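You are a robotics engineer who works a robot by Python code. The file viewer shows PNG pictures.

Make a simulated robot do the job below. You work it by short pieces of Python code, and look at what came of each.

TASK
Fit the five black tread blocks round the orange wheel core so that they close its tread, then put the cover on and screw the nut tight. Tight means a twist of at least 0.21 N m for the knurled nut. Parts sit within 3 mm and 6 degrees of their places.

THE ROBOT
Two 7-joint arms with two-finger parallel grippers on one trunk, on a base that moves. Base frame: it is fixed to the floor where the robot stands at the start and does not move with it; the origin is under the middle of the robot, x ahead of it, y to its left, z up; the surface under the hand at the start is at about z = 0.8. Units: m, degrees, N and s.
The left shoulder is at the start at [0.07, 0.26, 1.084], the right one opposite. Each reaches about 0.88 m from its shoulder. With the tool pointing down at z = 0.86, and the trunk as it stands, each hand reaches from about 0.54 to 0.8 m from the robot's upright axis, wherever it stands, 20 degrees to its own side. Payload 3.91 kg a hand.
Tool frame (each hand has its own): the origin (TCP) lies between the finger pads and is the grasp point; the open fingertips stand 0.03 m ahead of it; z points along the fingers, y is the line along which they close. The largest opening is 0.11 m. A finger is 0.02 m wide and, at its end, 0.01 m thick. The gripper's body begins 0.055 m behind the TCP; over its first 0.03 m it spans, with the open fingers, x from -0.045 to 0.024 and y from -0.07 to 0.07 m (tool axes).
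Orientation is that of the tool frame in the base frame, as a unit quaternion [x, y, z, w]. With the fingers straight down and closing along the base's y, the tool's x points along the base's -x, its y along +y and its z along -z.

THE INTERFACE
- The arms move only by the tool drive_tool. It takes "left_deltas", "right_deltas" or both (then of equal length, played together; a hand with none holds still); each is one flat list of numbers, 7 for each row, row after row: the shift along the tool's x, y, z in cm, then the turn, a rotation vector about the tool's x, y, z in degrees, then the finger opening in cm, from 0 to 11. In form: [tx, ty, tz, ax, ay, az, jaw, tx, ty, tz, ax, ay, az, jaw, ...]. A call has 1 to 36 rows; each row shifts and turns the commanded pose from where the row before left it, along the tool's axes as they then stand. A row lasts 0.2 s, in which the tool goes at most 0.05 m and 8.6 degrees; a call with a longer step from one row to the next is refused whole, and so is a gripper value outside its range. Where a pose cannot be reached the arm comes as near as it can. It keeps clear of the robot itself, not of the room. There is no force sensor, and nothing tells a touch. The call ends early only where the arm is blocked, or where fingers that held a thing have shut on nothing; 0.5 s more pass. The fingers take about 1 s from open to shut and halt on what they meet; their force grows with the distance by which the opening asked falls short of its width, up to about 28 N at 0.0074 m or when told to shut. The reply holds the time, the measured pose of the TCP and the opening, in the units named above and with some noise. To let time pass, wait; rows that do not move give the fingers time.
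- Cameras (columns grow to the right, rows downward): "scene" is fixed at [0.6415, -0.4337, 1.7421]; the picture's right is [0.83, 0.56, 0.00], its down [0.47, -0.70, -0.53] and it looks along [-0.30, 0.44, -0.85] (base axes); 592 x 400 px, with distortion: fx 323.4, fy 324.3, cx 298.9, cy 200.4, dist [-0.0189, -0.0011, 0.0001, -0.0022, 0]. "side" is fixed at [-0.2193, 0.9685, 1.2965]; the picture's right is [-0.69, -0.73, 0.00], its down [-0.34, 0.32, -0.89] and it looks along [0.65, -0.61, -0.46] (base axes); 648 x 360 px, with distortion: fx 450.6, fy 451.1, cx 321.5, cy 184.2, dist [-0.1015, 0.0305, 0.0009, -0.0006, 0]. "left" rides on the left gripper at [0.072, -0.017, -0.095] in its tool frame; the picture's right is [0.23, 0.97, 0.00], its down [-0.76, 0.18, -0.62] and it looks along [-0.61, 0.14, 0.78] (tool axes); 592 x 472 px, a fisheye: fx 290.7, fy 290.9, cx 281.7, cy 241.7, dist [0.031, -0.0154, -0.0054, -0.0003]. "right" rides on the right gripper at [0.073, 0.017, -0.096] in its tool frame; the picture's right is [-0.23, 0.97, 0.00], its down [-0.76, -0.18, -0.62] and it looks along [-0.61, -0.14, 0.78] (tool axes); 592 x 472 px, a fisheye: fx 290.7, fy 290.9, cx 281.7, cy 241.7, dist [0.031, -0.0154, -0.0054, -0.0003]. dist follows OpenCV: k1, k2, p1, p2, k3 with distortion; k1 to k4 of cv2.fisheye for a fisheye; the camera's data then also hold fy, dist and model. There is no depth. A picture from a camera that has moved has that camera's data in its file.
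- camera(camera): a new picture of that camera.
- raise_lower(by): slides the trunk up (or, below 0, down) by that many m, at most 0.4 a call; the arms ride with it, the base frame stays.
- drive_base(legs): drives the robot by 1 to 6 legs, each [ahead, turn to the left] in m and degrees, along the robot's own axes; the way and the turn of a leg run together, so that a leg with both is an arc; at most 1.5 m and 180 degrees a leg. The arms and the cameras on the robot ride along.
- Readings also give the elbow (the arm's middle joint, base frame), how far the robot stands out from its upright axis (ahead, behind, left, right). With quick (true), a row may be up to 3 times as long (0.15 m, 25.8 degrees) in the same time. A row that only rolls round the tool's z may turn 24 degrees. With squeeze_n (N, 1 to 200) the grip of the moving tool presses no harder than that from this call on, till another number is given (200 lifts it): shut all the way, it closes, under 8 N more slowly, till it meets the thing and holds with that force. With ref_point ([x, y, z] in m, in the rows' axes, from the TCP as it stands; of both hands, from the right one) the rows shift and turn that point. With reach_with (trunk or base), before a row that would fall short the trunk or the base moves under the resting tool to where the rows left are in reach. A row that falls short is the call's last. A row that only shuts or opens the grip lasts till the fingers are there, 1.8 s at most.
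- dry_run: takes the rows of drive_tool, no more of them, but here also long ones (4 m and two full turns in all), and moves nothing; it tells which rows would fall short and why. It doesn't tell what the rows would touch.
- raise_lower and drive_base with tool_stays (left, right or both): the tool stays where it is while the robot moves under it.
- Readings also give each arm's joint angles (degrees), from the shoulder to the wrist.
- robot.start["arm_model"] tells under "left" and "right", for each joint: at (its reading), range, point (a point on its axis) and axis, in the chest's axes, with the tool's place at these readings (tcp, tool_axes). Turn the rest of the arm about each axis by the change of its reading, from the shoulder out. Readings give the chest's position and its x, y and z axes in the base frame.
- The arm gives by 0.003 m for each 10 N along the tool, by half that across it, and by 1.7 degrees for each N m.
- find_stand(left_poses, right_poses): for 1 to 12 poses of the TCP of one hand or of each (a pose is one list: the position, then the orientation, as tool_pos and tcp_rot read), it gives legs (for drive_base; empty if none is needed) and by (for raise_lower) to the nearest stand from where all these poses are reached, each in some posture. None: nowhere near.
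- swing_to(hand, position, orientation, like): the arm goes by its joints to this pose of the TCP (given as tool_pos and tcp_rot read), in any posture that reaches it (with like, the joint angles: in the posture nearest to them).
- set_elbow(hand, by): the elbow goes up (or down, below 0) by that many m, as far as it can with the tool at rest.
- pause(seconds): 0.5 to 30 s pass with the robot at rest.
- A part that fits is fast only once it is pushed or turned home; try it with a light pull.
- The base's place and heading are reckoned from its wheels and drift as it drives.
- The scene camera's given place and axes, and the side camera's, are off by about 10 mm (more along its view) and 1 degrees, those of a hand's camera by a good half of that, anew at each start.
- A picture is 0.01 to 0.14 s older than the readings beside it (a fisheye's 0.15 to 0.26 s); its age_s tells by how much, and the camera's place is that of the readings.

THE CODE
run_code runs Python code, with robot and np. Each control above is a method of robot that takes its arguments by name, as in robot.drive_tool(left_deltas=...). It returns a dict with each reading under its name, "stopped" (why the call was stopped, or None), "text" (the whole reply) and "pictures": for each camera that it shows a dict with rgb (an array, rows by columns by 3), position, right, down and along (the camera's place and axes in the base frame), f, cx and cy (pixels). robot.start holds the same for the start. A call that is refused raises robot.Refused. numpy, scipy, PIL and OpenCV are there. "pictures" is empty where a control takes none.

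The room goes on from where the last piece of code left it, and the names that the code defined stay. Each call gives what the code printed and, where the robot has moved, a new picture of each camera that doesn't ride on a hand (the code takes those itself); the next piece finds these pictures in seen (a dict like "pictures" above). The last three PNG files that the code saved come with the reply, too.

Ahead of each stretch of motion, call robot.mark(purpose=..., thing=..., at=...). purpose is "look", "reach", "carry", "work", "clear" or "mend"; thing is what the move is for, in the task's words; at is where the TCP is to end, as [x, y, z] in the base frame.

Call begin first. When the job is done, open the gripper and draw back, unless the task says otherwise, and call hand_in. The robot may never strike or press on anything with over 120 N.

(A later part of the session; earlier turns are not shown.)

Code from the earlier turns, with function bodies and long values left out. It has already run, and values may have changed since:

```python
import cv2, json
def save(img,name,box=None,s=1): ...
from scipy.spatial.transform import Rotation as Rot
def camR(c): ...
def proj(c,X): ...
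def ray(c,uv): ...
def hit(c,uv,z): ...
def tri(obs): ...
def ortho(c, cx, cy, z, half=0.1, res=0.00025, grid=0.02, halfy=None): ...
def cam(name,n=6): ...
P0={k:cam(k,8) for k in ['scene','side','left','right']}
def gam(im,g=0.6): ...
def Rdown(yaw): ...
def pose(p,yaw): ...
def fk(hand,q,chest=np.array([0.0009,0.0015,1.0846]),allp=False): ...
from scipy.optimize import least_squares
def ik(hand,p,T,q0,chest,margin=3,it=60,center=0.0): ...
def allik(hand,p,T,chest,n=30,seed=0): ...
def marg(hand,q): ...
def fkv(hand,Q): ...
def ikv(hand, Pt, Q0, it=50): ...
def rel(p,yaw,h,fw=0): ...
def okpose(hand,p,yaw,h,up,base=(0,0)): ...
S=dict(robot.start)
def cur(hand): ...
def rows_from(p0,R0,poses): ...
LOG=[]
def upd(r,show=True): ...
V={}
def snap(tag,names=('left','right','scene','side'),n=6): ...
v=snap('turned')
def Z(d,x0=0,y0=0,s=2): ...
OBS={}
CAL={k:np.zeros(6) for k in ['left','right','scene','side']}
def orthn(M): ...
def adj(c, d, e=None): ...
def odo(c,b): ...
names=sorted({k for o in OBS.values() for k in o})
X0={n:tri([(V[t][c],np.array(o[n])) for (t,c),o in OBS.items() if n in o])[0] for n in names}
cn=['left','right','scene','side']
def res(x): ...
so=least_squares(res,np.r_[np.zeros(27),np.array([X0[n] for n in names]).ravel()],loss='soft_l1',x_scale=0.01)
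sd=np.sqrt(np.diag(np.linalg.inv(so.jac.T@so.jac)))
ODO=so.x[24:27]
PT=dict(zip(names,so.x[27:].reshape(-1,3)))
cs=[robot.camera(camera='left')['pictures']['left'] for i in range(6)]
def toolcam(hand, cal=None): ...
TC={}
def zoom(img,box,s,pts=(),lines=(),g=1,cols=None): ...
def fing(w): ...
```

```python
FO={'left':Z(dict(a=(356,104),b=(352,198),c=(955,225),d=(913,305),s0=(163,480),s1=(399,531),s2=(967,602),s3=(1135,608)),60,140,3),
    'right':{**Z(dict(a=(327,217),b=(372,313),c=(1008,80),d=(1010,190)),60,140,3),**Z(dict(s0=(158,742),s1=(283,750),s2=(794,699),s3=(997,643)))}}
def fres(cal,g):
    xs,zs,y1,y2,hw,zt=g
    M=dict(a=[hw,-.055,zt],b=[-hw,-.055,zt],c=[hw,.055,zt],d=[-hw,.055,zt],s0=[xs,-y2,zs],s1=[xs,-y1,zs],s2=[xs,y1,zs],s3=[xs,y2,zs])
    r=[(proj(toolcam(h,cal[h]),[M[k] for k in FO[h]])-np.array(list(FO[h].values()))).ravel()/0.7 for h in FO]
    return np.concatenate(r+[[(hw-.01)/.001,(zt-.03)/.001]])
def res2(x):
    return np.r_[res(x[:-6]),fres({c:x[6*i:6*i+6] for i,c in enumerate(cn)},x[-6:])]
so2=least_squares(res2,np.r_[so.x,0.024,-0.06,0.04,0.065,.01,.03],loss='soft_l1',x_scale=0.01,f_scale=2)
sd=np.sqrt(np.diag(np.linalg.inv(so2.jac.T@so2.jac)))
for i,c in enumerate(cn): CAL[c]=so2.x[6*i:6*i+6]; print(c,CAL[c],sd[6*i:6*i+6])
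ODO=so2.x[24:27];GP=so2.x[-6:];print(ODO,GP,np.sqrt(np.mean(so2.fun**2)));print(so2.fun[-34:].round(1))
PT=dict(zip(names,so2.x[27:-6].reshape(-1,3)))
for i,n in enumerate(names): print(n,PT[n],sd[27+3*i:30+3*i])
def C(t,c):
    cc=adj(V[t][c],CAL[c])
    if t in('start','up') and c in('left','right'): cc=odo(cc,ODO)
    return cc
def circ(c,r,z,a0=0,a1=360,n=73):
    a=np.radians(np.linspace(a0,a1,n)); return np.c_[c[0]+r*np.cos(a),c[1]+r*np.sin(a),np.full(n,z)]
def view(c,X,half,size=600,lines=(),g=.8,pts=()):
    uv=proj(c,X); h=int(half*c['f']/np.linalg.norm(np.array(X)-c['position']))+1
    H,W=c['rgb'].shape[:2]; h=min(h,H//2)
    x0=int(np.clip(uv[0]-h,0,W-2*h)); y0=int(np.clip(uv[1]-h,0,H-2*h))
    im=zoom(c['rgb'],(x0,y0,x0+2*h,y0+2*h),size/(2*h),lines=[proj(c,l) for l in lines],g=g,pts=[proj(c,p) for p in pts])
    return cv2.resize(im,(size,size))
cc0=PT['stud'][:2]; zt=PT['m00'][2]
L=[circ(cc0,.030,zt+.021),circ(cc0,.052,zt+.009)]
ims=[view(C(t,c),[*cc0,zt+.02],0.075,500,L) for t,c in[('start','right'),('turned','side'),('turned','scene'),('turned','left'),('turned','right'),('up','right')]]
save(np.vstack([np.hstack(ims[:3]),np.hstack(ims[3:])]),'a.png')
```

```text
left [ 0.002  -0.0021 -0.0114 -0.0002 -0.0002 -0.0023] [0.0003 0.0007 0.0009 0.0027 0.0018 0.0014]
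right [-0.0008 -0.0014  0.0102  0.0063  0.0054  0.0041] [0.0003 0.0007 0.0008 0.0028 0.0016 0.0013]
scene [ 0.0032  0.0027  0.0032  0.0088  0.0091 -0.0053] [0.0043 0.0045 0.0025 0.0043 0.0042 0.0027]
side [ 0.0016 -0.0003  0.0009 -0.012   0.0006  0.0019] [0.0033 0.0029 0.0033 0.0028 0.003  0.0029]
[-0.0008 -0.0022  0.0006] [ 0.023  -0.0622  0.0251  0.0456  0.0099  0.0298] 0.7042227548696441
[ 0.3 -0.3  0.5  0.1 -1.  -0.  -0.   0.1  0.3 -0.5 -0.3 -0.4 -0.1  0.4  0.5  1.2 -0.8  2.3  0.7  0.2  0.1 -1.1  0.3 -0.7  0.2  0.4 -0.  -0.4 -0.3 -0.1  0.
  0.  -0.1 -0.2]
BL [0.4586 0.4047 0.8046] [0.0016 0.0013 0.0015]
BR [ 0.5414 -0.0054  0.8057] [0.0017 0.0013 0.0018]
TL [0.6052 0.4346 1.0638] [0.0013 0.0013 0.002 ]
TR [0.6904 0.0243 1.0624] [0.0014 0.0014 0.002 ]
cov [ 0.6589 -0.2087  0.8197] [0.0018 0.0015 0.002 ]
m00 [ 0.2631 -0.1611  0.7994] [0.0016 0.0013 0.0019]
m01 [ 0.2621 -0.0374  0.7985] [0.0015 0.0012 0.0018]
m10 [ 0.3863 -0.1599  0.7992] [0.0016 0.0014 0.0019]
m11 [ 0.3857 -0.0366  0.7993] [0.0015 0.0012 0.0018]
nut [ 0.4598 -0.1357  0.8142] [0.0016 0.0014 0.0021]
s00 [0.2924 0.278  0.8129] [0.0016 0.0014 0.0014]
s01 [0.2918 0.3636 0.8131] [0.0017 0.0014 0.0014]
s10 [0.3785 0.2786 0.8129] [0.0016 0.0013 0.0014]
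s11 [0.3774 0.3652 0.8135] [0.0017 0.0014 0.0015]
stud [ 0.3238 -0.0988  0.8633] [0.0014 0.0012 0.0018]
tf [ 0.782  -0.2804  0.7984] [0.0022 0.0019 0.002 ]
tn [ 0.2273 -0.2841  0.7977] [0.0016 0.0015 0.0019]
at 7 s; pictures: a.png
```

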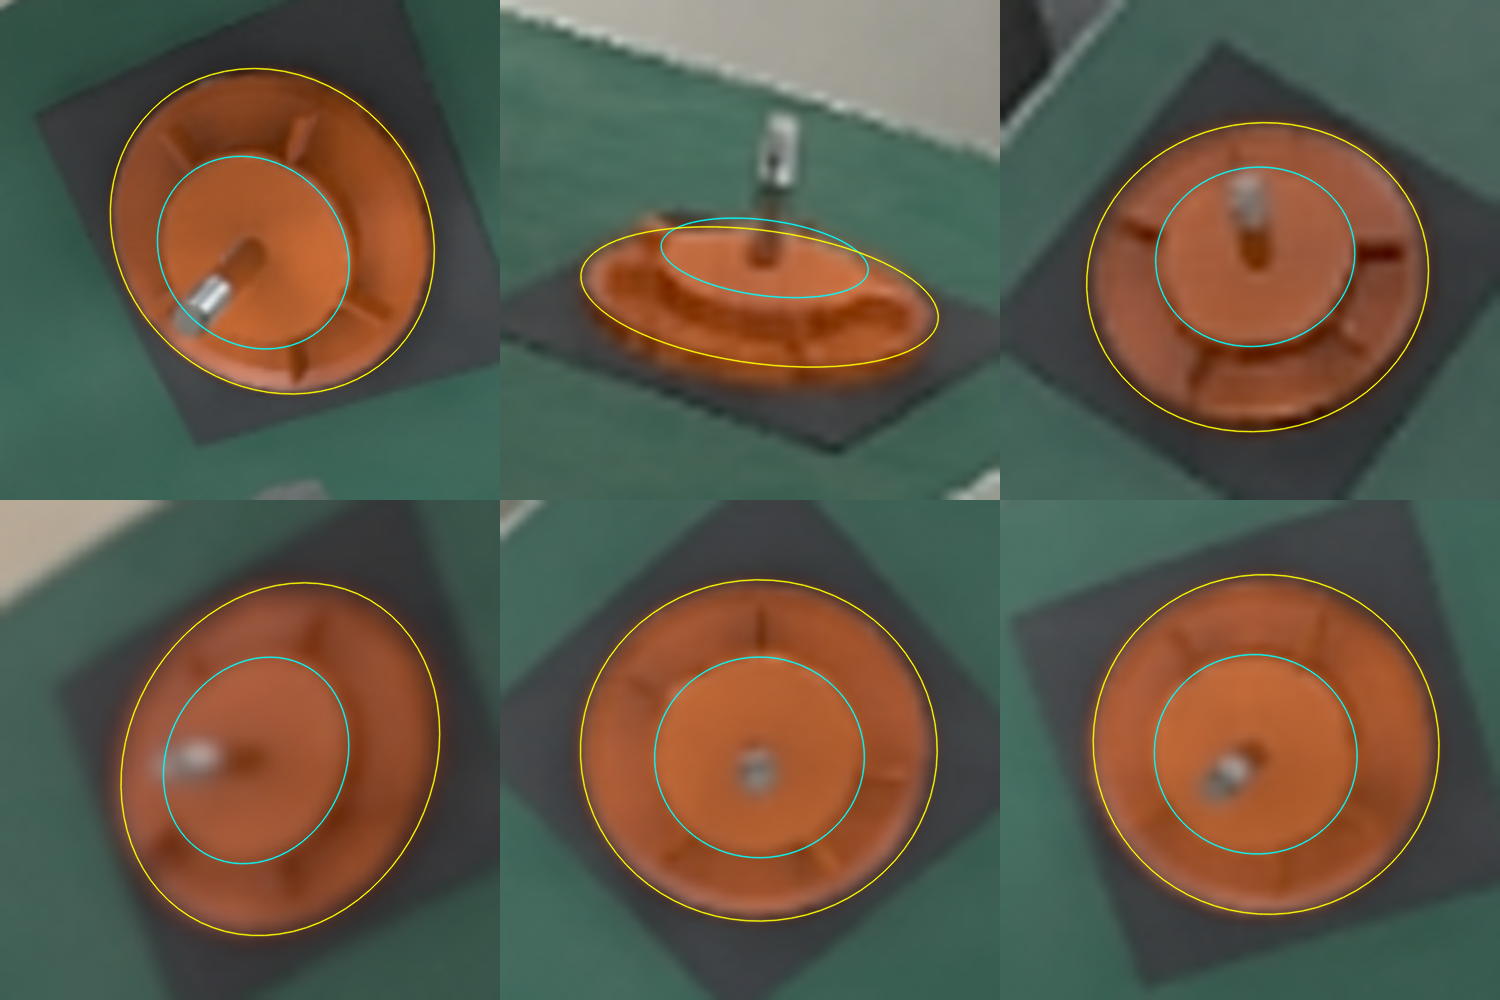

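```python
from scipy import ndimage as ndi
def prof(g):
    r1,r2,H,cr,ch=g[:5]
    return np.array([[r1,0],[r2-cr,0],[r2,ch],[r2,H-ch],[r2-cr,H],[r1,H]])
def blk_local(g,span,u,t):
    # u in -1..1 along the arc, t in 0..6 round the profile; local frame: wheel centre origin, +x through the block's middle
    pr=prof(g); pr=np.vstack([pr,pr[:1]]); r=np.interp(t,np.arange(7),pr[:,0]); z=np.interp(t,np.arange(7),pr[:,1])
    a=u*(np.radians(span/2)-g[5]/r-g[6])
    return np.stack([r*np.cos(a),r*np.sin(a),z],-1)
RM=0.04
def blk_world(g,span,ps,u,t):
    # ps: x,y of the mid-radius point, z of the base, heading of the outward normal (rad), optional tilts
    L=blk_local(g,span,u,t)-[RM,0,0]
    if len(ps)>4: L=L@cv2.Rodrigues(np.array([ps[4],ps[5],0.]))[0].T
    c,s=np.cos(ps[3]),np.sin(ps[3])
    return L@np.array([[c,s,0],[-s,c,0],[0,0,1]])+ps[:3]
_E=[]
for t in range(6):
    for u in np.linspace(-.9,.9,19): _E.append((u,t,u+.02,t))
for u in(-1,1):
    for k,n in zip(range(6),[4,1,4,1,4,6]):
        for f in (np.linspace(.2,.8,n) if n>1 else [.5]): _E.append((u,k+f,u,k+f+.05))
_E=np.array(_E)
def grid_mask(c,Gp,box,s=6):
    uv=(proj(c,Gp)-box[:2]+.5)*s-.5; m=np.zeros(((box[3]-box[1])*s,(box[2]-box[0])*s),np.uint8)
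    q=np.round(uv*16).astype(np.int32)
    for i in range(q.shape[0]-1):
        for j in range(q.shape[1]-1): cv2.fillConvexPoly(m,np.array([q[i,j],q[i+1,j],q[i+1,j+1],q[i,j+1]]),1,8,4)
    for i in(0,-1): cv2.fillPoly(m,[q[i]],1,8,4)
    return m
def samp(im,uv,order=3): return ndi.map_coordinates(im,[uv[...,1],uv[...,0]],order=order,mode='nearest')
def findedge(gray,uv,n,rng,sign=1,thr=4):
    d=np.arange(-rng-.5,rng+.51,.1); pr=samp(gray,uv[:,None]+n[:,None]*d[None,:,None])
    gr=(pr[:,10:]-pr[:,:-10]); gr=np.abs(gr) if sign==0 else gr*sign
    k=gr.argmax(1); ok=(k>0)&(k<gr.shape[1]-1)&(gr.max(1)>thr)
    return uv+n*d[5:-5][k][:,None],ok,gr.max(1)
def blk_meas(c,g,span,ps,rng=2.5,occ=None,gray=None,thr=6):
    U,T=np.meshgrid(np.linspace(-1,1,17),np.arange(7),indexing='ij'); Gp=blk_world(g,span,ps,U,T)
    a=proj(c,Gp).reshape(-1,2); box=np.r_[np.floor(a.min(0))-6,np.ceil(a.max(0))+6].astype(int); s=6
    m=grid_mask(c,Gp,box,s)
    uv=proj(c,blk_world(g,span,ps,_E[:,0],_E[:,1])); tv=proj(c,blk_world(g,span,ps,_E[:,2],_E[:,3]))-uv
    n=np.c_[tv[:,1],-tv[:,0]]; n/=np.linalg.norm(n,axis=1)[:,None]
    ins=lambda p:samp(m,(p-box[:2]+.5)*s-.5,0)>0
    ip,im_=ins(uv+.35*n),ins(uv-.35*n); sil=ip^im_; n[ip]*=-1
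    if gray is None: gray=c['rgb'].astype(np.float32).mean(2)
    e,ok,st=findedge(gray,uv,n,rng,1,thr); ok&=sil&~ins(uv+2.5*n)
    H,W=gray.shape; ok&=(uv[:,0]>3)&(uv[:,1]>3)&(uv[:,0]<W-4)&(uv[:,1]<H-4)
    if occ is not None: ok&=samp(occ,uv,0)==0
    return dict(c=c,E=_E[ok],e=e[ok],n=n[ok],span=span)
def blk_res(m,g,ps,c=None): return ((proj(c or m['c'],blk_world(g,m['span'],ps,m['E'][:,0],m['E'][:,1]))-m['e'])*m['n']).sum(1)
def blk_lines(g,span,ps):
    u=np.linspace(-1,1,21)
    return [blk_world(g,span,ps,u,np.full(21,t)) for t in range(6)]+[blk_world(g,span,ps,np.full(7,s),np.arange(7)) for s in(-1,1)]
G=np.array([.031,.054,.022,.006,.005,.002,0.])
SP=dict(A=60,B=72,C=84,D=48,E=96)
save(gam(ortho(C('start','left'),0.36,0.58,0.818,0.08,0.0003,halfy=0.2)),'b.png')
BP=dict(A=[.344,.464,.802,np.radians(-90)],B=[.319,.571,.802,np.radians(191)],C=[.378,.543,.802,np.radians(205)],D=[.357,.654,.802,np.radians(-40)],E=[.357,.720,.802,np.radians(115)])
BP={k:np.array(v) for k,v in BP.items()}
save(np.vstack([np.hstack([view(C(t,c),BP[k][:3]+[0,0,.01],0.05,300,blk_lines(G,SP[k],BP[k]),.6) for k in SP]) for t,c in[('start','left'),('turned','side'),('turned','scene')]]),'a.png')
```

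```text
at 7 s; pictures: b.png, a.png
```

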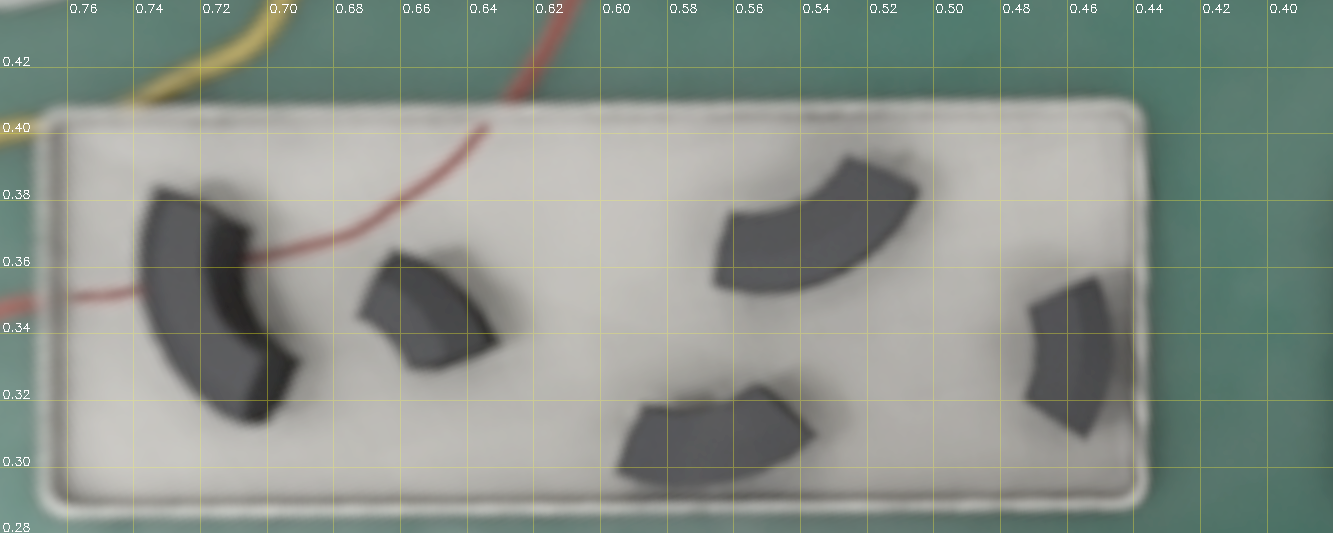

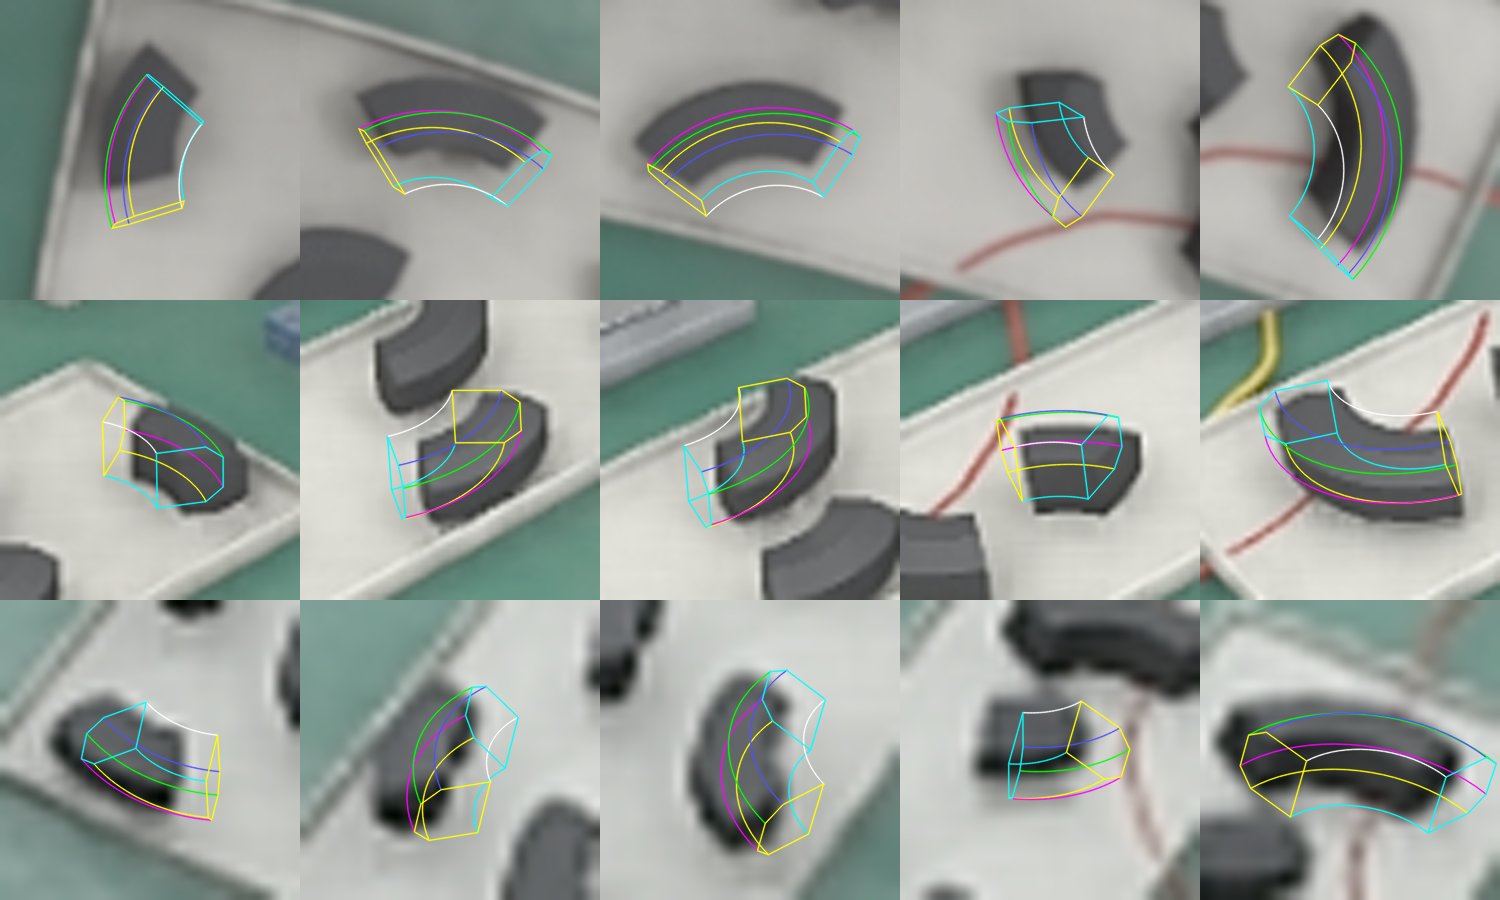

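```python
for k in BP: BP[k][0]-=0.0105; BP[k][1]-=0.001
vs=[C('start','left'),C('turned','side'),C('turned','scene')]
offs=np.zeros((3,2))
def shifted(c,o): d=dict(c); d['cx']=c['cx']+o[0]; d['cy']=c['cy']+o[1]; return d
for it in range(6):
    ms=[(i,k,blk_meas(shifted(c,offs[i]),G,SP[k],BP[k],2.5 if it<3 else 1.2)) for i,c in enumerate(vs) for k in SP]
    def un(x): return x[:7],{k:np.array([x[8+3*i],x[9+3*i],x[7],x[10+3*i]]) for i,k in enumerate(SP)},x[23:].reshape(3,2)
    def f(x):
        g,bp,o=un(x); return np.concatenate([blk_res(m,g,bp[k],shifted(vs[i],o[i]))/.25 for i,k,m in ms]+[o.ravel()/.5])
    s_=least_squares(f,np.r_[G,BP['A'][2],np.ravel([BP[k][[0,1,3]] for k in SP]),offs.ravel()],loss='soft_l1',x_scale='jac')
    G,BP,offs=un(s_.x)
print(G,offs,np.sqrt(np.mean(s_.fun**2)))
for k in BP: print(k,BP[k][:3],np.degrees(BP[k][3]))
save(np.vstack([np.hstack([view(shifted(c,offs[i]),BP[k][:3]+[0,0,.01],0.05,300,blk_lines(G,SP[k],BP[k]),.6) for k in SP]) for i,c in enumerate(vs)]),'a.png')
```

```text
[0.0307 0.0535 0.0227 0.0051 0.0045 0.0014 0.011 ] [[ 0.4435 -0.0004]
 [-0.3079 -0.4508]
 [-0.1688 -0.2035]] 0.8871181662616408
A [0.3337 0.4595 0.8014] -93.91380284396871
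B [0.3084 0.5661 0.8014] 190.81111144016265
C [0.3705 0.5354 0.8014] 205.77843905632153
D [0.3449 0.6542 0.8014] -45.120068904006615
E [0.3479 0.7216 0.8014] 109.80321269202344
at 7 s; pictures: a.png
```

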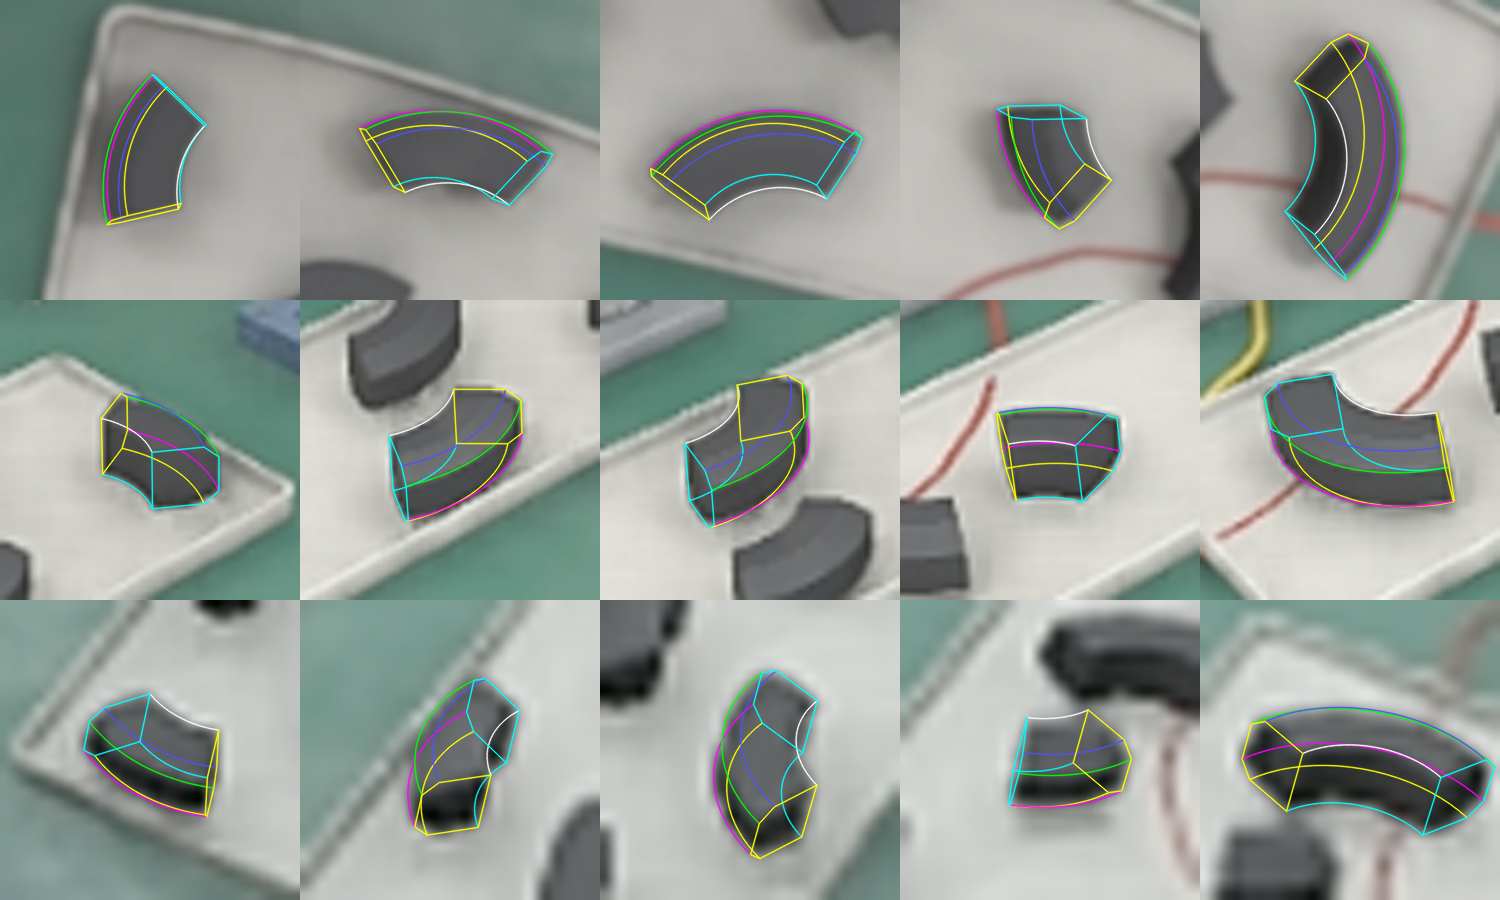

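```python
def chestRT():
    return Rot.from_euler('z',S['robot x, y, heading'][2],degrees=True).as_matrix(),np.array(S['chest position'])
def fkw(hand,q,allp=False):
    Rc,pc=chestRT(); P_,T_,pts,axs=fk(hand,q,np.zeros(3),True)
    return (Rc@P_+pc,Rc@T_,pts@Rc.T+pc) if allp else (Rc@P_+pc,Rc@T_)
def bestq(hand,p,R,n=40,cost=None,RT=None):
    Rc,pc=RT or chestRT(); s=allik(hand,Rc.T@(np.array(p)-pc),Rc.T@R.as_matrix(),np.zeros(3),n)
    s.sort(key=cost or (lambda q:abs(q[4])+(500 if q[5]>0 or abs(q[2])>110 else 0))); return s
CORE=np.array([0.3238,-0.0988]); BAY=dict(D=18,E=90,A=168,C=240,B=318)
for k in 'ABCDE':
    th=np.degrees(BP[k][3]); b=BAY[k]; pb=[*(CORE+.04*np.array([np.cos(np.radians(b)),np.sin(np.radians(b))])),0.85]
    for sg in(-90,90):
        a=bestq('left',[*BP[k][:2],.845],Rdown(th+sg),25); c=bestq('left',pb,Rdown(b+sg),25)
        print(k,sg,'yaw %.0f -> %.0f'%((th+sg+180)%360-180,(b+sg+180)%360-180),a[0].round(0) if a else None,c[0].round(0) if c else None)
for p in[[.36,.3,.91],[.37,.2,.91],[.36,.1,.91],[.34,0,.91]]: print(p,bestq('left',p,Rdown(0))[0].round(0))
```

```text
A -90 yaw 176 -> 78 [ -6.  83. -81. 102.  -3. -19. -66.] [ -3.   5. -46. 102.   9. -97. 143.]
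A 90 yaw -4 -> -102 [167.  97. 107. 102.  -4. -19. 113.] [ -1.   6. -51. 102.  21. -97. -44.]
B -90 yaw 101 -> -132 [ -58.   79.  -33.   87.    1.   -3. -150.] [  2.  -2. -32.  93.  -6. -96. -66.]
B 90 yaw -79 -> 48 [151.  97. 110.  87.   9.  -3.  36.] [  3.  -2. -36.  93.   4. -96. 107.]
C -90 yaw 116 -> 150 [  12.   84. -102.   88.    1.   -3. -125.] [   2.    0.  -48.   95.   16.  -96. -151.]
C 90 yaw -64 -> -30 [   1.    7.   95.   87.  -22.  -94. -109.] [  4.   0. -52.  94.  31. -97.  20.]
D -90 yaw -135 -> -72 [ -3.  23.  99.  65.   3. -88. 151.] [  1.   2. -38.  97.  21. -97. -28.]
D 90 yaw 45 -> 108 [ -5.  23. 101.  64. -13. -87. -14.] [ -1.   1. -30.  98.   0. -97. 166.]
E -90 yaw 20 -> 0 [ -2.  41. 107.  34.  30. -72. -84.] [ -6.   5. -36. 104.   7. -97.  57.]
E 90 yaw -160 -> -180 [ -4.  39. 105.  37.  22. -75. 105.] [  -7.    4.  -33.  104.   -0.  -97. -119.]
[0.36, 0.3, 0.91] [  -8.  -19.   62.  126.   -6. -105.  -29.]
[0.37, 0.2, 0.91] [ -19.  -14.   31.  128.   -5. -104.   -0.]
[0.36, 0.1, 0.91] [ -20.    9.  -12.  126.   17. -105.   26.]
[0.34, 0, 0.91] [ -15.  -10.   -2.  120.  -34. -108.   61.]
at 7 s; pictures: none, as the robot has not moved
```

```python
def signdist(P_):
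    a,b,d=PT['BL'],PT['BR'],PT['TL']; u=b-a;v=d-a
    s=np.clip((P_-a)@u/(u@u),0,1);t=np.clip((P_-a)@v/(v@v),0,1); return np.linalg.norm(P_-a-s*u-t*v)
pA=np.array([*BP['A'][:2],0.93])
like=np.array([0,0,88,105,0,-100,-65])
s=bestq('left',pA,Rdown(-4),80,cost=lambda q:np.abs(q-like).sum()); q1=s[0]; print(q1)
q0=np.array(S['left_joint angles'])
for f in np.linspace(0,1,13):
    P_,T_,pts=fkw('left',q0+(q1-q0)*f,True); print('%.2f'%f,P_.round(3),T_[:,2].round(2),pts[3].round(2),pts[5].round(2),round(signdist(P_+.03*T_[:,2]),3))
```

```text
[  -1.3335   -4.1441   86.6386  115.8443    2.9229 -111.6637  -65.3576]
0.00 [0.583 0.252 1.443] [-0.  0. -1.] [0.36 0.37 1.7 ] [0.58 0.25 1.63] 0.353
0.08 [0.631 0.234 1.422] [ 0.2  -0.19 -0.96] [0.37 0.42 1.65] [0.59 0.27 1.61] 0.329
0.17 [0.676 0.214 1.424] [ 0.41 -0.39 -0.83] [0.38 0.47 1.59] [0.6  0.29 1.58] 0.337
0.25 [0.715 0.21  1.447] [ 0.61 -0.53 -0.59] [0.39 0.5  1.52] [0.6  0.31 1.56] 0.373
0.33 [0.746 0.234 1.479] [ 0.79 -0.54 -0.31] [0.39 0.52 1.45] [0.6  0.34 1.54] 0.422
0.42 [0.763 0.292 1.502] [ 0.92 -0.39 -0.05] [0.38 0.52 1.37] [0.59 0.37 1.51] 0.462
0.50 [0.764 0.378 1.498] [ 0.99 -0.12  0.11] [0.36 0.51 1.3 ] [0.58 0.4  1.48] 0.47
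0.58 [0.742 0.474 1.453] [0.97 0.21 0.1 ] [0.34 0.48 1.22] [0.56 0.44 1.43] 0.429
0.67 [0.696 0.558 1.367] [ 0.87  0.49 -0.07] [0.32 0.45 1.16] [0.53 0.47 1.38] 0.351
0.75 [0.626 0.606 1.25 ] [ 0.69  0.63 -0.36] [0.29 0.4  1.11] [0.5  0.49 1.32] 0.262
0.83 [0.536 0.606 1.123] [ 0.45  0.59 -0.67] [0.25 0.34 1.07] [0.45 0.49 1.25] 0.2
0.92 [0.435 0.553 1.009] [ 0.2   0.36 -0.91] [0.22 0.27 1.04] [0.4  0.49 1.18] 0.177
1.00 [0.334 0.459 0.93 ] [-0.  0. -1.] [0.18 0.2  1.03] [0.33 0.46 1.12] 0.164
at 7 s; pictures: none, as the robot has not moved
```

```python
s=bestq('left',pA,Rdown(-4),200,cost=lambda q:q[2])
last=-999
for q1 in s:
    if q1[2]-last<8 or q1[0]>60: continue
    last=q1[2]; Ps=[fkw('left',q0+(q1-q0)*f,True) for f in np.linspace(0,1,21)]
    a=Ps[0][0];u=(pA-a)/np.linalg.norm(pA-a)
    dev=max(np.linalg.norm(np.cross(p[0]-a,u)) for p in Ps)
    print(q1.round(0),'elbow',Ps[-1][2][3].round(2),'dev %.2f maxx %.2f sign %.2f'%(dev,max(p[0][0] for p in Ps),min(signdist(p[0]+.03*p[1][:,2]) for p in Ps)))
p0,R0=cur('left')
def bayp(k,z): return np.array([*(CORE+.04*np.array([np.cos(np.radians(BAY[k])),np.sin(np.radians(BAY[k]))])),z])
r=robot.dry_run(left_deltas=rows_from(p0,R0,[([.4,.42,1.2],Rdown(-10),.05),(pA,Rdown(-4),.05),(pA-[0,0,.085],Rdown(-4),.05),(pA-[0,0,.02],Rdown(-4),.05),([.37,.2,.91],Rdown(-50),.05),(bayp('A',.9),Rdown(-102),.05),(bayp('A',.85),Rdown(-102),.05),(bayp('A',.9),Rdown(-102),.05),([.37,.2,.91],Rdown(-90),.05),([*BP['B'][:2],.9],Rdown(-79),.05),([*BP['B'][:2],.845],Rdown(-79),.05)]))
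print(r)
```

```text
[  57.   99. -136.  116.  -12.  -20.  112.] elbow [0.32 0.55 1.42] dev 0.16 maxx 0.59 sign 0.13
[  46.   98. -127.  116.   -9.  -20.  113.] elbow [0.33 0.55 1.42] dev 0.15 maxx 0.59 sign 0.11
[  36.   97. -119.  116.   -7.  -20.  113.] elbow [0.34 0.54 1.42] dev 0.14 maxx 0.60 sign 0.10
[  25.   96. -110.  116.   -6.  -20.  114.] elbow [0.35 0.54 1.42] dev 0.14 maxx 0.60 sign 0.09
[  15.   96. -101.  116.   -4.  -20.  114.] elbow [0.36 0.54 1.42] dev 0.13 maxx 0.60 sign 0.08
[ -2.  96. -86. 116.  -2. -20. 115.] elbow [0.36 0.53 1.42] dev 0.13 maxx 0.61 sign 0.06
[-16.  96. -74. 116.   0. -20. 116.] elbow [0.37 0.53 1.42] dev 0.13 maxx 0.61 sign 0.06
[-27.  96. -65. 116.   2. -20. 116.] elbow [0.38 0.52 1.42] dev 0.13 maxx 0.61 sign 0.05
[-45.  98. -50. 116.   5. -20. 117.] elbow [0.39 0.51 1.42] dev 0.14 maxx 0.62 sign 0.05
[-57. 100. -41. 116.   9. -20. 118.] elbow [0.4  0.51 1.42] dev 0.14 maxx 0.62 sign 0.05
[-63.  45.  39. 113. -68. -29.  95.] elbow [0.13 0.55 1.28] dev 0.14 maxx 0.61 sign 0.06
[  -8.   -3.   76.  116.   20. -112.  -71.] elbow [0.15 0.23 1.04] dev 0.31 maxx 0.78 sign 0.16
[  -3.   -4.   85.  116.    6. -112.  -66.] elbow [0.17 0.21 1.03] dev 0.31 maxx 0.77 sign 0.16
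[   3.   -4.   94.  116.   -8. -112.  -62.] elbow [0.2  0.19 1.04] dev 0.32 maxx 0.76 sign 0.16
[ 56.  36. 133. 112.  81. -33. 138.] elbow [0.5  0.3  1.23] dev 0.68 maxx 0.62 sign 0.16
{'stopped': None, 'text': 'every row is in reach', 'every row is in reach': '', 'pictures': {}}
at 7 s; pictures: scene, side
```

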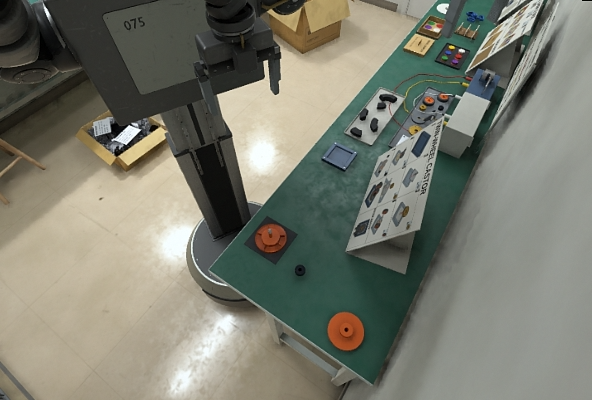

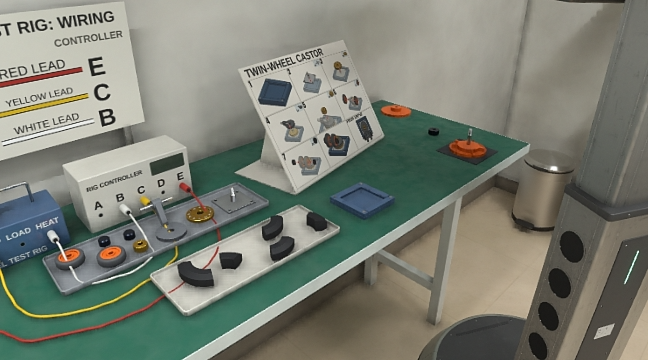

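```python
def wrap(a): return (a+180)%360-180
def cyc(k,y0,y1,ycur=-28):
    b=BP[k][:2]; W=[([.4,.42,1.2],Rdown((ycur+y0)/2),.05),([*b,.93],Rdown(y0),.05),([*b,.845],Rdown(y0),.05),([*b,.9],Rdown(y0),.05),
      ([.36,.33,.91],Rdown(y0+(y1-y0)/3),.05),([.36,.1,.91],Rdown(y0+(y1-y0)*2/3),.05),(bayp(k,.92),Rdown(y1),.05),(bayp(k,.85),Rdown(y1),.05)]
    return robot.dry_run(left_deltas=rows_from(*cur('left'),W))['text']
for k in 'ABCDE':
    th=np.degrees(BP[k][3]); d=wrap(BAY[k]-th)
    for y0 in [th+90+180*i for i in range(-4,2)]:
        if not -290<y0<60: continue
        for dd in ([d] if abs(d)<100 else [d,d-360*np.sign(d)]):
            print(k,round(y0),round(y0+dd),cyc(k,y0,y0+dd)[:150])
```

```text
A -184 -282 every row is in reach
A -4 -102 every row is in reach
B -259 -132 every row is in reach
B -259 -492 left hand would fall short: row 5, 6, 7 (row 5: joint 7 at its end (1 is at the shoulder); short by 0.146 m and 47.0 degrees; another posture of the a
B -79 48 left hand would fall short: row 6, 7, 8 (row 6: joint 7 at its end (1 is at the shoulder); short by 0.075 m and 13.0 degrees; another posture of the a
B -79 -312 every row is in reach
C -244 -210 every row is in reach
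C -64 -30 left hand would fall short: row 7, 8 (row 7: joint 5, 7 at its end (1 is at the shoulder); short by 0.157 m and 8.0 degrees; another posture of the ar
D -135 -72 every row is in reach
D 45 108 left hand would fall short: row 5, 6, 7, 8 (row 5: joint 3, 5 at its end (1 is at the shoulder); short by 0.067 m and 4.0 degrees; another posture of 
E -160 -180 every row is in reach
E 20 0 left hand would fall short: row 3, 5, 6, 7, 8 (row 3: joint 3 at its end (1 is at the shoulder); short by 0.032 m and 0.0 degrees; another posture of
at 7 s; pictures: scene, side
```

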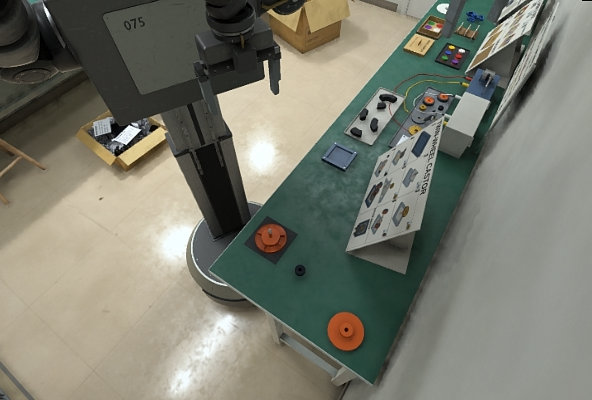

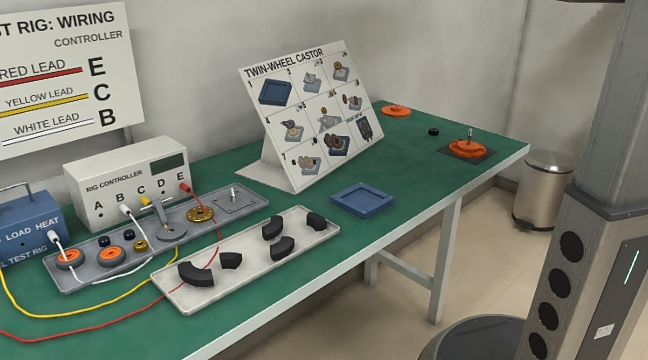

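```python
from scipy.spatial.transform import Slerp
def plan(p0,R0,j0,W,v=0.22,w=38.,acc=0.5,rnd=0.02):
    # W: list of (p,R,jaw); corners rounded; returns poses every 0.2 s
    Ps=np.array([p0]+[x[0] for x in W],float); Rs=Rot.concatenate([R0]+[x[1] for x in W]); Js=np.array([j0]+[x[2] for x in W],float)
    seg=np.maximum(np.linalg.norm(np.diff(Ps,axis=0),axis=1),np.degrees((Rs[:-1].inv()*Rs[1:]).magnitude())*v/w); seg=np.maximum(seg,1e-5)
    s=np.r_[0,np.cumsum(seg)]; L=s[-1]; sl=Slerp(s,Rs)
    vm=min(v,np.sqrt(L*acc)); T=L/vm+vm/acc; n=max(1,int(np.ceil(T/0.2))); out=[]
    for t in np.arange(1,n+1)*T/n:
        ta=vm/acc; d=.5*acc*t*t if t<ta else (L-.5*acc*(T-t)**2 if t>T-ta else vm*(t-ta/2)); d=float(np.clip(d,0,L))
        h=min(rnd,d,L-d); ds=np.clip(d+np.linspace(-h,h,11),0,L)
        out.append((np.array([np.interp(ds,s,Ps[:,i]).mean() for i in range(3)]),sl(ds).mean(),float(np.interp(d,s,Js))))
    return out
def est(hand,c=None):
    # tool pose from the reading and the camera's data (independent noise)
    p,R=cur(hand); c=c or robot.camera(camera=hand)['pictures'][hand]
    Rc=Rot.from_matrix(orthn(camR(c)).T@NOM[hand][1]); Rm=Rot.concatenate([R,Rc]).mean()
    return (p+c['position']-Rm.apply(NOM[hand][0]))/2,Rm
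NOM={h:(TC[h]['position'].copy(),camR(TC[h])) for h in TC}
CMD={h:[*est(h),0.11] for h in TC}
def show(hand):
    p,R=cur(hand); print(hand,'meas',p,'cmd',CMD[hand][0],'diff mm',((p-CMD[hand][0])*1e3).round(1),'rot',(R*CMD[hand][1].inv()).as_rotvec(degrees=True).round(2),'w',S[hand+'_width'],S[hand+'_joint angles'],'t',S['time'],'chest',S['chest position'][2],S['stopped'])
def play(hand,ps,check=True,**kw):
    for i in range(0,len(ps),36):
        part=ps[i:i+36]; rows=rows_from(CMD[hand][0],CMD[hand][1],part)
        if check:
            t=robot.dry_run(**{hand+'_deltas':rows})['text']
            if 'every row' not in t: raise Exception(t)
        r=upd(robot.drive_tool(**{hand+'_deltas':rows},**kw),False); CMD[hand]=list(part[-1]); show(hand)
        if r['stopped']: print(r['text']); raise Exception('stopped')
    return r
def go(hand,W,v=0.22,w=38.,acc=0.5,rnd=0.02,**kw): return play(hand,plan(*CMD[hand],W,v,w,acc,rnd),**kw)
def grip(hand,j,**kw): return play(hand,[(CMD[hand][0],CMD[hand][1],j)],False,**kw)
def look(tag,names=('left',),n=6):
    v=snap(tag,names,n); v['CMD']={h:list(CMD[h]) for h in CMD}; return v
def ur(a): return np.array([np.cos(a),np.sin(a),0])
RG=0.0413
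def gpt(k,z): p=BP[k][:3]+(RG-RM)*ur(BP[k][3]); p[2]=z; return p
robot.mark(purpose='reach',thing='tread block (60 degree arc)',at=list(map(float,gpt('A',.845))))
yA=np.degrees(BP['A'][3])+90
r=go('left',[([.40,.41,1.2],Rdown(-14),.07),(gpt('A',.98),Rdown(yA),.042),(gpt('A',.90),Rdown(yA),.042)],rnd=.06)
print(r['text'],r['pictures'].keys())
look('A0'); c=C('A0','left')
save(zoom(c['rgb'],(0,0,592,472),2.5,lines=[proj(c,l) for k in 'ABC' for l in blk_lines(G,SP[k],BP[k])],g=.7),'a.png')
```

```text
left meas [0.3347 0.4594 0.8993] cmd [0.3336 0.4582 0.9   ] diff mm [ 1.1  1.2 -0.7] rot [-0.34  0.01  0.02] w 0.0419 [40.2, 91.3, -126.5, 111.1, -3.8, -19.8, 114.4] t 11.2 chest 1.4145 None
time: 11.2
left_tool_pos: [0.3347, 0.4594, 0.8993]
left_tcp_rot: [0.034, 0.999, -0.003, 0.0]
left_width: 0.0419
left_joint angles: [40.2, 91.3, -126.5, 111.1, -3.8, -19.8, 114.4]
left_elbow: [0.3555, 0.5352, 1.3891]
right_tool_pos: [0.3031, -0.0905, 1.3733]
right_tcp_rot: [0.24, 0.971, 0.0, 0.0]
right_width: 0.11
right_joint angles: [142.0, -6.3, -97.0, 113.0, -52.9, 41.1, -139.8]
right_elbow: [0.1796, -0.3063, 1.7069]
left joints allow a turn about the tool's z of: [280.0, -50.0]
trunk travel left (down, up): [-0.924, 0.016]
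robot x, y, heading: [0.0002, 0.0005, -28.0]
stands out: [0.379, 0.284, 0.704, 0.323]
chest position: [0.0012, -0.0005, 1.4145]
chest axes: [[0.8845, -0.4665, -0.0003], [0.4665, 0.8845, -0.0004], [0.0005, 0.0002, 1.0]] dict_keys([])
at 11 s; pictures: scene, side, a.png
```

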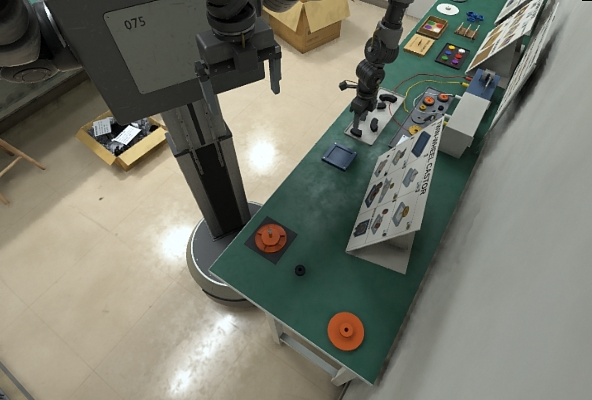

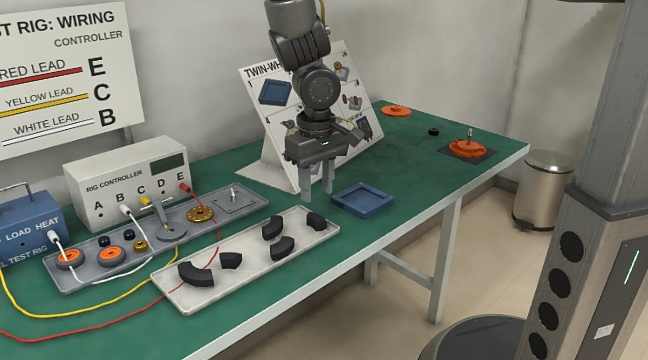

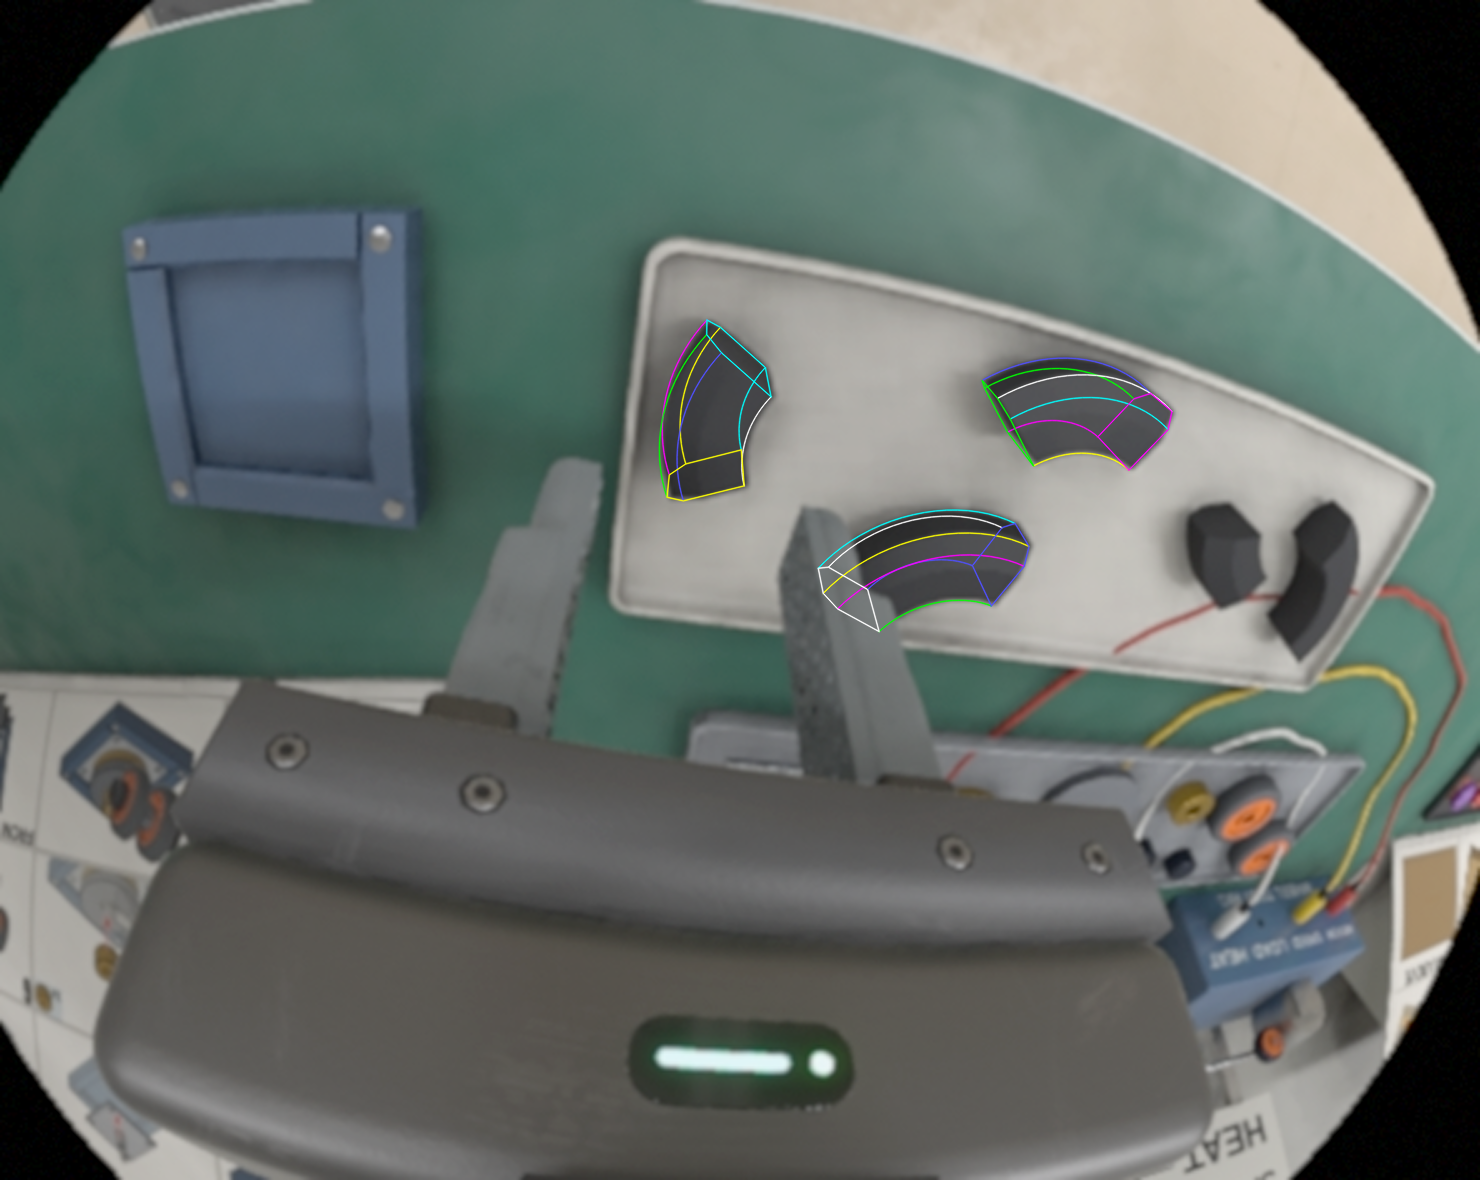

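```python
a=Z(dict(a=(662,248),b=(617,605),c=(1430,483),d=(1308,686)),0,0,2.5); b=Z(dict(a=(997,262),b=(793,150),d=(54,502),c=(232,688)),140,175,5)
for k in a: print(tri([(C('A0','left'),np.array(a[k])),(C('turned','side'),np.array(b[k]))]))
def occmask(hand,w,grow=5):
    c=toolcam(hand); m=np.zeros((472,592),np.uint8)
    def box(x,y,z): cv2.fillConvexPoly(m,cv2.convexHull(np.round(proj(c,[[i,j,k] for i in x for j in np.linspace(*y,5) for k in np.linspace(*z,5)])).astype(np.int32)),1)
    for s in(-1,1):
        box((-.01,.01),(s*w/2,s*(w/2+.0105)),(0,.03)); box((-.0115,.0115),(s*w/2,s*(w/2+.0165)),(-.06,.004))
    box((-.045,.024),(-.07,.07),(-.085,-.055)); m[340:]=1
    return cv2.dilate(m,np.ones((grow,grow),np.uint8))
vs=[C('start','left'),C('turned','side'),C('turned','scene'),C('A0','left')]; oc=[None,None,None,occmask('left',.042)]
offs=np.vstack([offs,[0,0]])
for it in range(4):
    ms=[(i,k,blk_meas(shifted(c,offs[i]),G,SP[k],BP[k],1.5,oc[i])) for i,c in enumerate(vs) for k in SP]
    def un(x): return x[:7],{k:np.array([x[8+3*i],x[9+3*i],x[7],x[10+3*i]]) for i,k in enumerate(SP)},x[23:31].reshape(4,2)
    def f(x):
        g,bp,o=un(x); return np.concatenate([(blk_res(m,g,bp[k],shifted(vs[i],o[i]))+x[31])/.25 for i,k,m in ms]+[o.ravel()/.5])
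    s_=least_squares(f,np.r_[G,BP['A'][2],np.ravel([BP[k][[0,1,3]] for k in SP]),offs.ravel(),0],loss='soft_l1',x_scale='jac')
    G,BP,offs=un(s_.x)
print(G,offs,s_.x[31],np.sqrt(np.mean(s_.fun**2)))
for k in BP: print(k,BP[k][:3],np.degrees(BP[k][3]))
p,R=est('left');print(p,(R*CMD['left'][1].inv()).as_rotvec(degrees=True))
c=shifted(vs[3],offs[3])
save(np.vstack([np.hstack([view(c,BP[k][:3]+[0,0,.01],0.04,480,blk_lines(G,SP[k],BP[k]) if ov else [],.5) for k in 'ABD']) for ov in(0,1)]),'a.png')
```

```text
(array([0.2893, 0.4393, 0.8109]), [array([-0. , -0.1]), array([-0., -0.])])
(array([0.4091, 0.4398, 0.8096]), [array([0.1, 0.6]), array([0.2, 0.2])])
(array([0.287 , 0.7708, 0.8069]), [array([0.2, 0.9]), array([0.5, 0.5])])
(array([0.4063, 0.7729, 0.8081]), [array([0.1, 0.6]), array([0.3, 0.4])])
[0.0306 0.0534 0.0226 0.0057 0.0045 0.0013 0.0142] [[-0.4522 -0.5102]
 [ 0.3327 -0.2372]
 [-0.4028  0.1175]
 [-0.485  -1.3932]] 0.009263448072763164 0.990233938980168
A [0.3341 0.4608 0.8025] -93.38092158953062
B [0.3086 0.5672 0.8025] 190.60667099645758
C [0.3707 0.5367 0.8025] 205.7982295679769
D [0.3451 0.6552 0.8025] -45.10964549312124
E [0.3479 0.7228 0.8025] 109.88290652185673
[0.335  0.4578 0.8992] [-0.3052  0.091   0.0218]
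at 11 s; pictures: a.png
```

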